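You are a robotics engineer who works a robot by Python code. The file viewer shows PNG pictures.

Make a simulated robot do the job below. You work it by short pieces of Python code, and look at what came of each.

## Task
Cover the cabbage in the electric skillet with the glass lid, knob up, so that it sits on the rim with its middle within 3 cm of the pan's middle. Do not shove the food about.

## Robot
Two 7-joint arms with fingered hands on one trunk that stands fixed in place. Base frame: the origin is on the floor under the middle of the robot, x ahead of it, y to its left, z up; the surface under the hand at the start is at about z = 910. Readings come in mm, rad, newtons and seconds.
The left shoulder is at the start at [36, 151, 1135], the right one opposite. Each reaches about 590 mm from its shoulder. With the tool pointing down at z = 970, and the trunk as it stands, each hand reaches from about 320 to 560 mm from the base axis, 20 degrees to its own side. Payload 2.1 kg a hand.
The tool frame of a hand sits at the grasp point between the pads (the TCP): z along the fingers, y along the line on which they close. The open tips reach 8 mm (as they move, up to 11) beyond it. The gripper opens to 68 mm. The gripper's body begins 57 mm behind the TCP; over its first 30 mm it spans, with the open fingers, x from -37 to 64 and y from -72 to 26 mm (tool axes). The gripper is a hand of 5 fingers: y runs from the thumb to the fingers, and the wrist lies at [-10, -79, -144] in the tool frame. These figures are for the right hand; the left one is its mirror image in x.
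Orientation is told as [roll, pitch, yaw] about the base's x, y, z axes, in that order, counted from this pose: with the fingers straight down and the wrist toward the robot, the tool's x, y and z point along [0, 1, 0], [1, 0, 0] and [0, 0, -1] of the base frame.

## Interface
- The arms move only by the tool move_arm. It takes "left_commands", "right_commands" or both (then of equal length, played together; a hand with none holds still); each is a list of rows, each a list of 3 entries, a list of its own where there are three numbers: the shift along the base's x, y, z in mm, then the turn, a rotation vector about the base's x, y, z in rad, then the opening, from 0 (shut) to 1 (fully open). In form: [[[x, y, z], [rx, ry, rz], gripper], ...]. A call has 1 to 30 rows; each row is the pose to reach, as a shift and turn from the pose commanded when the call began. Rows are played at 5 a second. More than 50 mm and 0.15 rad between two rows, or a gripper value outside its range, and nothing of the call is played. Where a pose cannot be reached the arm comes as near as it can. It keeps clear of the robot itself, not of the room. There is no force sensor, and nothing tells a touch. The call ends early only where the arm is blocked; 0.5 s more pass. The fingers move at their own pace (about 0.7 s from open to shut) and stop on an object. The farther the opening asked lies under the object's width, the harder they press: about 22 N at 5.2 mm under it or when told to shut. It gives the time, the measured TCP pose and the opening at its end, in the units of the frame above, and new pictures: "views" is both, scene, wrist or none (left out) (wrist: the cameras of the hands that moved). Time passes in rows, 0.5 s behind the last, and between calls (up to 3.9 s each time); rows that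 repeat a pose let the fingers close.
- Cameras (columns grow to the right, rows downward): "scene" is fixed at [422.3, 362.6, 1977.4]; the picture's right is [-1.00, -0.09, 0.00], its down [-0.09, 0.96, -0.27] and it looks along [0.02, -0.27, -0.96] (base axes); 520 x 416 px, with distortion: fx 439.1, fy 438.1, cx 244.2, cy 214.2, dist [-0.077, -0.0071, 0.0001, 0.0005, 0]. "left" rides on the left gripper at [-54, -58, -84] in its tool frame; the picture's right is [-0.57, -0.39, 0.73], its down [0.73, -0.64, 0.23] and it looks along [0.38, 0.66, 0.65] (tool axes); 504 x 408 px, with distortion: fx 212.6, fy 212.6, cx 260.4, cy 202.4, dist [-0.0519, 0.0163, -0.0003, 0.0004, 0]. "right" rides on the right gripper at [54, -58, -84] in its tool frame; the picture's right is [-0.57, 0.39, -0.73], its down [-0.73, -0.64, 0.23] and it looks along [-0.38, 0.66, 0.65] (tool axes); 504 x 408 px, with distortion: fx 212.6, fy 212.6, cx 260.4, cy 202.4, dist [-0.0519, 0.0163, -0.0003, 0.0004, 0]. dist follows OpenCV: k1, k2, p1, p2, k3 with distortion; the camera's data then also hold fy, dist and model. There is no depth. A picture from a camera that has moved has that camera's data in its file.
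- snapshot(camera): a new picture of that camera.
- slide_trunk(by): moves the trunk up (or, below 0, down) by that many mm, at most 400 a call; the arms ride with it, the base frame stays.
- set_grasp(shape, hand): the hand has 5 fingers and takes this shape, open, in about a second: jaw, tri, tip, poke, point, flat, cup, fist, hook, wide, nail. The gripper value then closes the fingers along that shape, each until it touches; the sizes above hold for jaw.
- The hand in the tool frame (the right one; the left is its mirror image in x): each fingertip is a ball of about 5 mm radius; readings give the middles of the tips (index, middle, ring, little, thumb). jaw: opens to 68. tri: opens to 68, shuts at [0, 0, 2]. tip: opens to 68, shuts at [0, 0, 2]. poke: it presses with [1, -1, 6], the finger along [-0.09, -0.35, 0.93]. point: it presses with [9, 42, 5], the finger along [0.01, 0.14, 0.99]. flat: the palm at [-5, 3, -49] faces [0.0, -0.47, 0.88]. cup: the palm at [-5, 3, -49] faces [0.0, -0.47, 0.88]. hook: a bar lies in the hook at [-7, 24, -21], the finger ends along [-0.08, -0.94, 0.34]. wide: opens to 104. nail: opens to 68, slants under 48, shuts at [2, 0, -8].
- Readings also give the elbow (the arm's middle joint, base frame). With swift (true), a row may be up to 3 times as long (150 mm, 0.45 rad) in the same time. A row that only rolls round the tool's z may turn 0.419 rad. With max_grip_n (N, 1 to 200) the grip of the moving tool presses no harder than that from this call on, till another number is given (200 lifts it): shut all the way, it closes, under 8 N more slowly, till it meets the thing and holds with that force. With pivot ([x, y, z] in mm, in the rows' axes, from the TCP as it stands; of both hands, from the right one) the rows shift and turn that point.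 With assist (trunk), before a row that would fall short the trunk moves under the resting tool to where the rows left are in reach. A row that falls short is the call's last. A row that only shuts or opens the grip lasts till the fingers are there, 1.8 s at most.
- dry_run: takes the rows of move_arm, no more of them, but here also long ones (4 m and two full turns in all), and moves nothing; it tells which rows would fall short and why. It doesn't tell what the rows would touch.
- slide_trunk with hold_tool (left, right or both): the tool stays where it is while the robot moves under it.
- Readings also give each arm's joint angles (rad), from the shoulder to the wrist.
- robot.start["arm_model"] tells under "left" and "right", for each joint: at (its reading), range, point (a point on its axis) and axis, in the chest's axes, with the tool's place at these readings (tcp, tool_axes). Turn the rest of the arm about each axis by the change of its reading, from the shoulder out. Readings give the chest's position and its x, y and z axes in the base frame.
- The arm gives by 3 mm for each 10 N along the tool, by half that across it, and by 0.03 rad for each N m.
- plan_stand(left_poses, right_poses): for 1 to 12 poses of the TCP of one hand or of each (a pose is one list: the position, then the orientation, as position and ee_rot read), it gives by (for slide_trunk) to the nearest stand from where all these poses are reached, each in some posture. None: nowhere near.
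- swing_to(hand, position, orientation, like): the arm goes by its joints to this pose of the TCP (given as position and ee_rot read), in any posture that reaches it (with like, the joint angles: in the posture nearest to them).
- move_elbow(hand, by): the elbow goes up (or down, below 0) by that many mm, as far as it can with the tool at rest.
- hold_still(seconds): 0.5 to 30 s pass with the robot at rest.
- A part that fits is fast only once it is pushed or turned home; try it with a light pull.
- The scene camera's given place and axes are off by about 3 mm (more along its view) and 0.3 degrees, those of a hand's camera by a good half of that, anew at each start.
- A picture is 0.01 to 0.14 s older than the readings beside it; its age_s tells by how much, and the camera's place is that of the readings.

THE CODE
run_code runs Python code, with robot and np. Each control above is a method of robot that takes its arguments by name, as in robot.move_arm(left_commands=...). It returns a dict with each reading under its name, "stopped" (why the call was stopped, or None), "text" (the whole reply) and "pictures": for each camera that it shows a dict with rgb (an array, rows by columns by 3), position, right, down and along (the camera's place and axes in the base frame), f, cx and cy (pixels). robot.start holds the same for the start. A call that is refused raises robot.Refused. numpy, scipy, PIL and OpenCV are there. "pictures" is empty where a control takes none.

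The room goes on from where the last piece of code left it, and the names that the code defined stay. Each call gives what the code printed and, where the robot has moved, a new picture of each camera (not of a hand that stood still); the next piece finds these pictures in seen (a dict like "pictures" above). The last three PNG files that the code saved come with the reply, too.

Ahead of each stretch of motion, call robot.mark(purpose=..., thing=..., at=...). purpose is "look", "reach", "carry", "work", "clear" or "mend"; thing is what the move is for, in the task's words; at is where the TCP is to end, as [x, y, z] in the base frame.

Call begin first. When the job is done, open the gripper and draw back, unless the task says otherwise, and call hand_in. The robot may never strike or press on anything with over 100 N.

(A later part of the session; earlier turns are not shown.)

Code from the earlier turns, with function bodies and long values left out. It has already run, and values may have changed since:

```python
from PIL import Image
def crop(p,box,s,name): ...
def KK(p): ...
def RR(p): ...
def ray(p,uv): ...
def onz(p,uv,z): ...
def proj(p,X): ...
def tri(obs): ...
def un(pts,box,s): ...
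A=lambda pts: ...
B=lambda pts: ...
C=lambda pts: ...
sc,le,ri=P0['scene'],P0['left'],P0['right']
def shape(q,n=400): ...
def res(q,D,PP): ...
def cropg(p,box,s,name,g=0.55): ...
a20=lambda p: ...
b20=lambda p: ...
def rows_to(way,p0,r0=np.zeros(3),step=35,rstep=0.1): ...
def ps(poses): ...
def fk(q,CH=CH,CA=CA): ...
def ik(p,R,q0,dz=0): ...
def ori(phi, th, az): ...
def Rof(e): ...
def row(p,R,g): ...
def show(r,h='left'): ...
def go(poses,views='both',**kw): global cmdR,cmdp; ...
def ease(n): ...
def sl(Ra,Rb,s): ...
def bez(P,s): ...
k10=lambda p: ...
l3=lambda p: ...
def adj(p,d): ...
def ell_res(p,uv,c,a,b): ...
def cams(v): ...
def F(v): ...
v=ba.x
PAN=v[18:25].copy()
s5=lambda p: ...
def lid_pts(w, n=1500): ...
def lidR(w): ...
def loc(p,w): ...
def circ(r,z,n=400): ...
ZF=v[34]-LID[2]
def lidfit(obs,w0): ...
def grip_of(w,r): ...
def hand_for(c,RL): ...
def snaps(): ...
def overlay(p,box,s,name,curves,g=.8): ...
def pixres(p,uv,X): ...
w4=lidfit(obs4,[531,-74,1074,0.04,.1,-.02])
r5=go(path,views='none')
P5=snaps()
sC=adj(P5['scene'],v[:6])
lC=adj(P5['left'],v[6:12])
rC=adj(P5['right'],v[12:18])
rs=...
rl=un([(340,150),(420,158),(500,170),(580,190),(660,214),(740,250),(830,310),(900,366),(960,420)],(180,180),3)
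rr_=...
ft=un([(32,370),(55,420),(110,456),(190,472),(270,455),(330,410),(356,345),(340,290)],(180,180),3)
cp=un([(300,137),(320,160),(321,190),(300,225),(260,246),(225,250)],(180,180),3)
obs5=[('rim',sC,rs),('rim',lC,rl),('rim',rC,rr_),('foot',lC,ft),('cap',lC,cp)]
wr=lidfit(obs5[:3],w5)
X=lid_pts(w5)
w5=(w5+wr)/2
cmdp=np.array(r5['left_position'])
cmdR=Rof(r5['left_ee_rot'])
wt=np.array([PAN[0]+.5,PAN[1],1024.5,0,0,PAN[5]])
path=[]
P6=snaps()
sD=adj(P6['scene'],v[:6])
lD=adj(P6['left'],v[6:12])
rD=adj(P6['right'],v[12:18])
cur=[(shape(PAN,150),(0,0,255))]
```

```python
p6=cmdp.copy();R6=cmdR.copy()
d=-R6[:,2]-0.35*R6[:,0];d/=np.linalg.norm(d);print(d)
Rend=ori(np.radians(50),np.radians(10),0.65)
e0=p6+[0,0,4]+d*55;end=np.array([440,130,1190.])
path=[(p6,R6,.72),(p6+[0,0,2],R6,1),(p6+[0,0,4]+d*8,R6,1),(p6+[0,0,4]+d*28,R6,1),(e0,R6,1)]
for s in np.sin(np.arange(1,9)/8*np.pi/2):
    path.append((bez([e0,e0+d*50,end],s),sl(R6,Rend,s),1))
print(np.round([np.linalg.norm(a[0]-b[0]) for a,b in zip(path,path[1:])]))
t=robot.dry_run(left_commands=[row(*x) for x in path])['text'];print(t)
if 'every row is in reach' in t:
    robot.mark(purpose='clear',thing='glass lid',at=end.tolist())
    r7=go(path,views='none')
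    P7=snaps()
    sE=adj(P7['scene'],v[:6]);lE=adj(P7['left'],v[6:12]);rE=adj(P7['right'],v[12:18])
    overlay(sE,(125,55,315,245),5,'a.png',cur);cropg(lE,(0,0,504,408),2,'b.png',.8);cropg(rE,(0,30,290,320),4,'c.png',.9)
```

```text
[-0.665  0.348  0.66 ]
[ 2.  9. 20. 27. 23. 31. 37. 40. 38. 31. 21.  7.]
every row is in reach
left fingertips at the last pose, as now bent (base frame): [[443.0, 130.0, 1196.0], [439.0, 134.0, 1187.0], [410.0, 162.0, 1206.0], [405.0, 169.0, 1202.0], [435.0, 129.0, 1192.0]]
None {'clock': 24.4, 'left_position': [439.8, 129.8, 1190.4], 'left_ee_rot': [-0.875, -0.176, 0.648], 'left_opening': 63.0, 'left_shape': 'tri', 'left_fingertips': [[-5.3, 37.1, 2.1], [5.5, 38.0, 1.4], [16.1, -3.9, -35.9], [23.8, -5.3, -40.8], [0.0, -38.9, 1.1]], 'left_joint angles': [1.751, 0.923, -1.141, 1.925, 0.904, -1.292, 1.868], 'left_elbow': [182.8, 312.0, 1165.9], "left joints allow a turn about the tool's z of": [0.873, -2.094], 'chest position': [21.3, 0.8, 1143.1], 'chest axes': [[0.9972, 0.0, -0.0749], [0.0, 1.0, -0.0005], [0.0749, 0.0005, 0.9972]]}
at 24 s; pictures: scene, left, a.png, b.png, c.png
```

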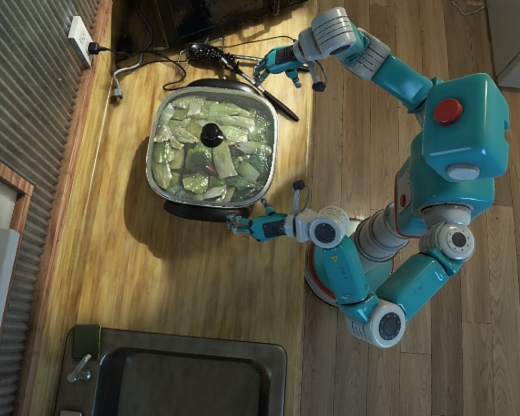

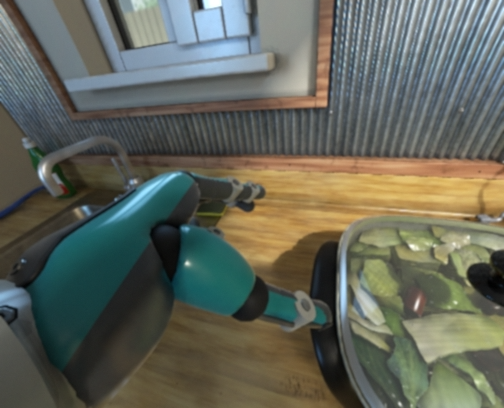

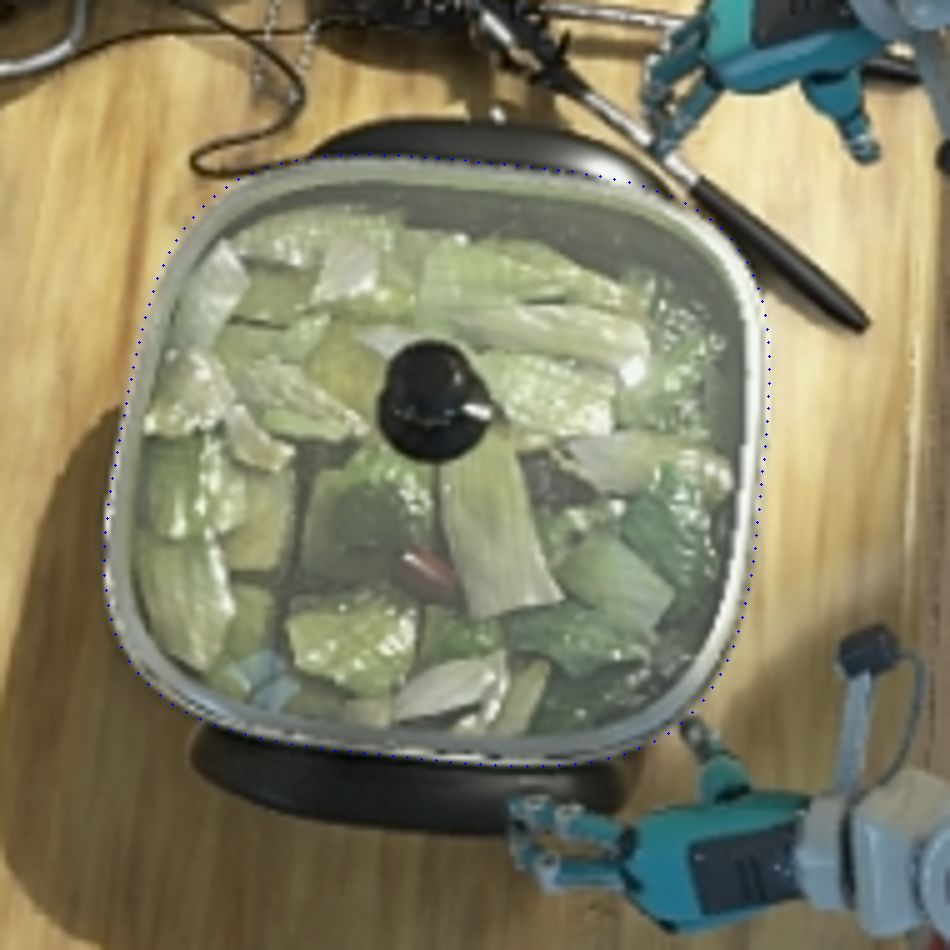

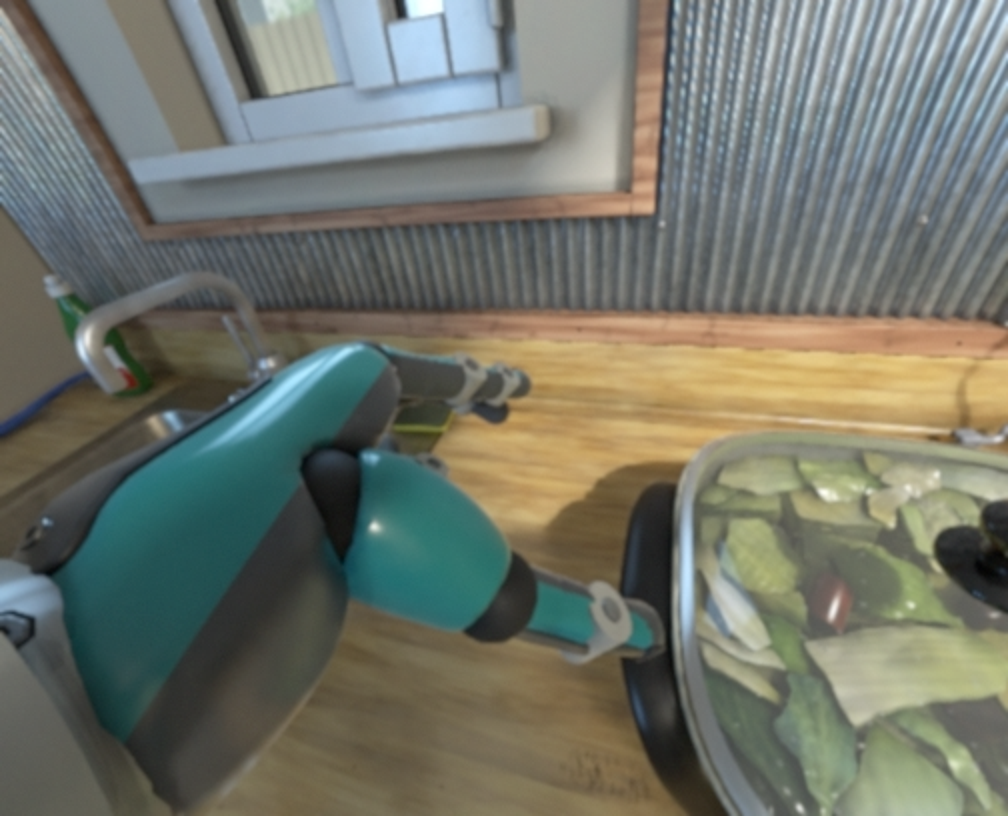

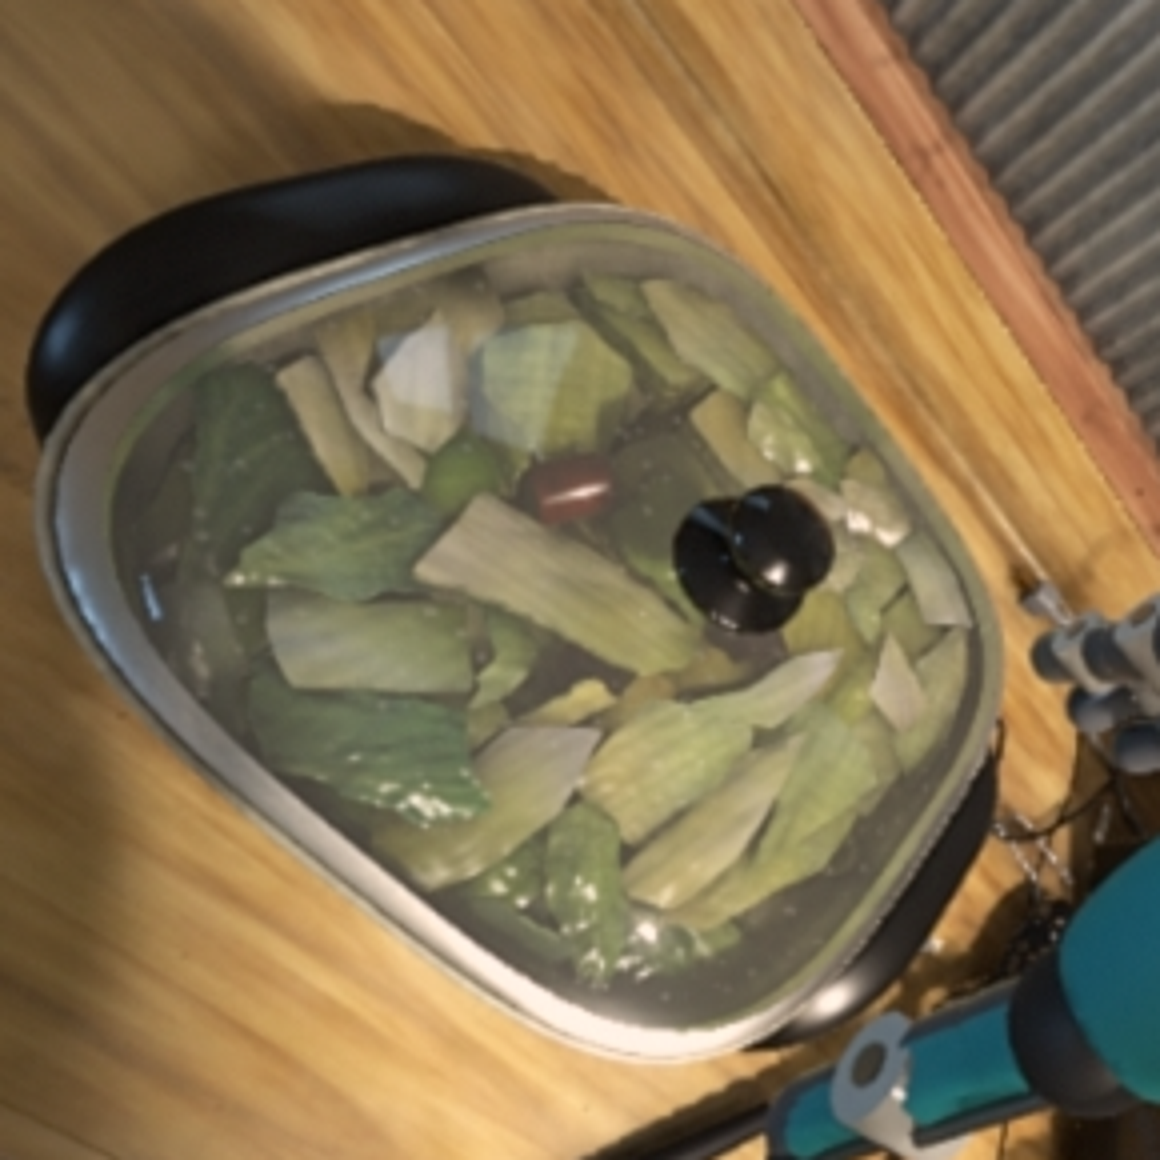

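```python
ft_,e1=tri([(sE,un([434,408],(125,55),5)),(rE,C([741,565]))]);cp_,e2=tri([(sE,un([431,383],(125,55),5)),(rE,C([783,539]))])
print(ft_,e1,cp_,e2,'offset',np.linalg.norm(ft_[:2]-PAN[:2]),'lid edge z',ft_[2]-ZF,'rim',PAN[2])
Image.fromarray(np.hstack([sc['rgb'],P7['scene']['rgb']])).resize((1560,624),Image.BICUBIC).save('a.png')
```

```text
[ 538.026  -74.75  1063.407] [0.6, 0.6] [ 537.69   -74.372 1091.871] [1.8, 1.8] offset 0.34607511774155475 lid edge z 1024.9317979776845 rim 1022.0418512532489
at 24 s; pictures: a.png
```

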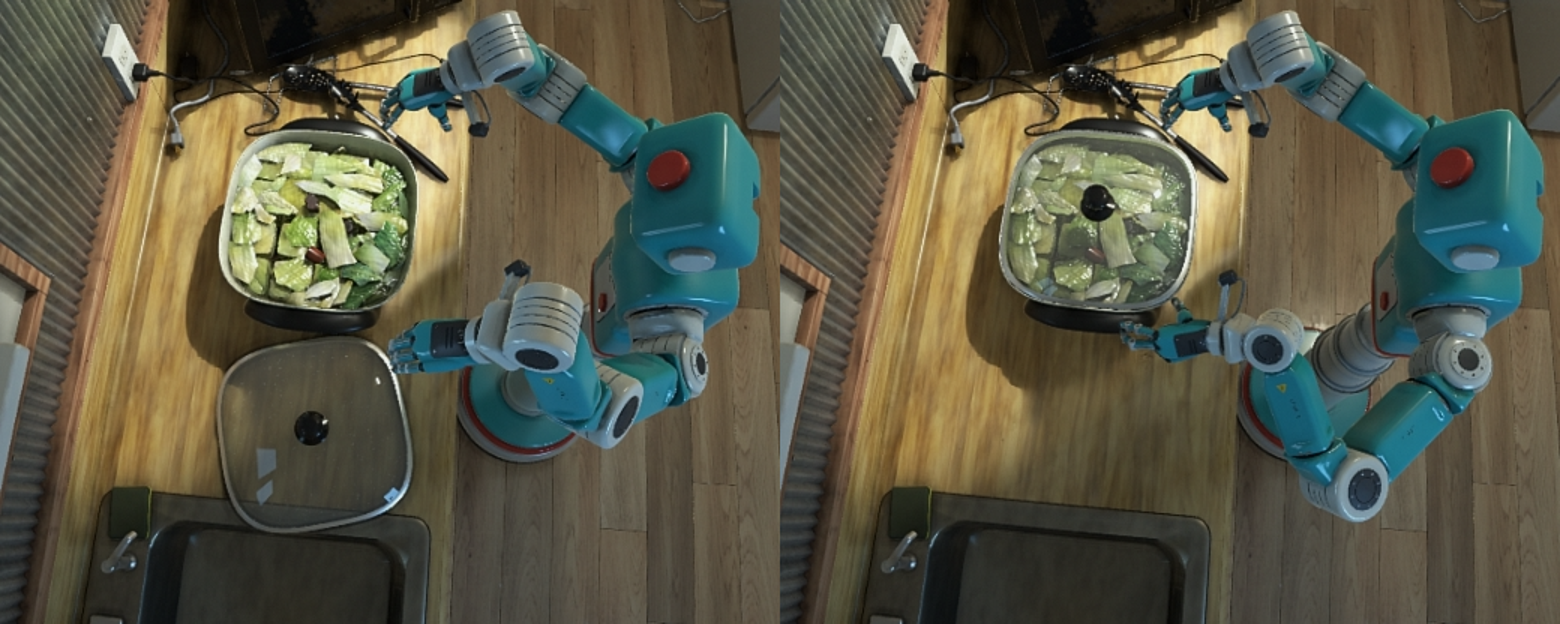

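Request:
hand_in()

```text
Handed in.
```

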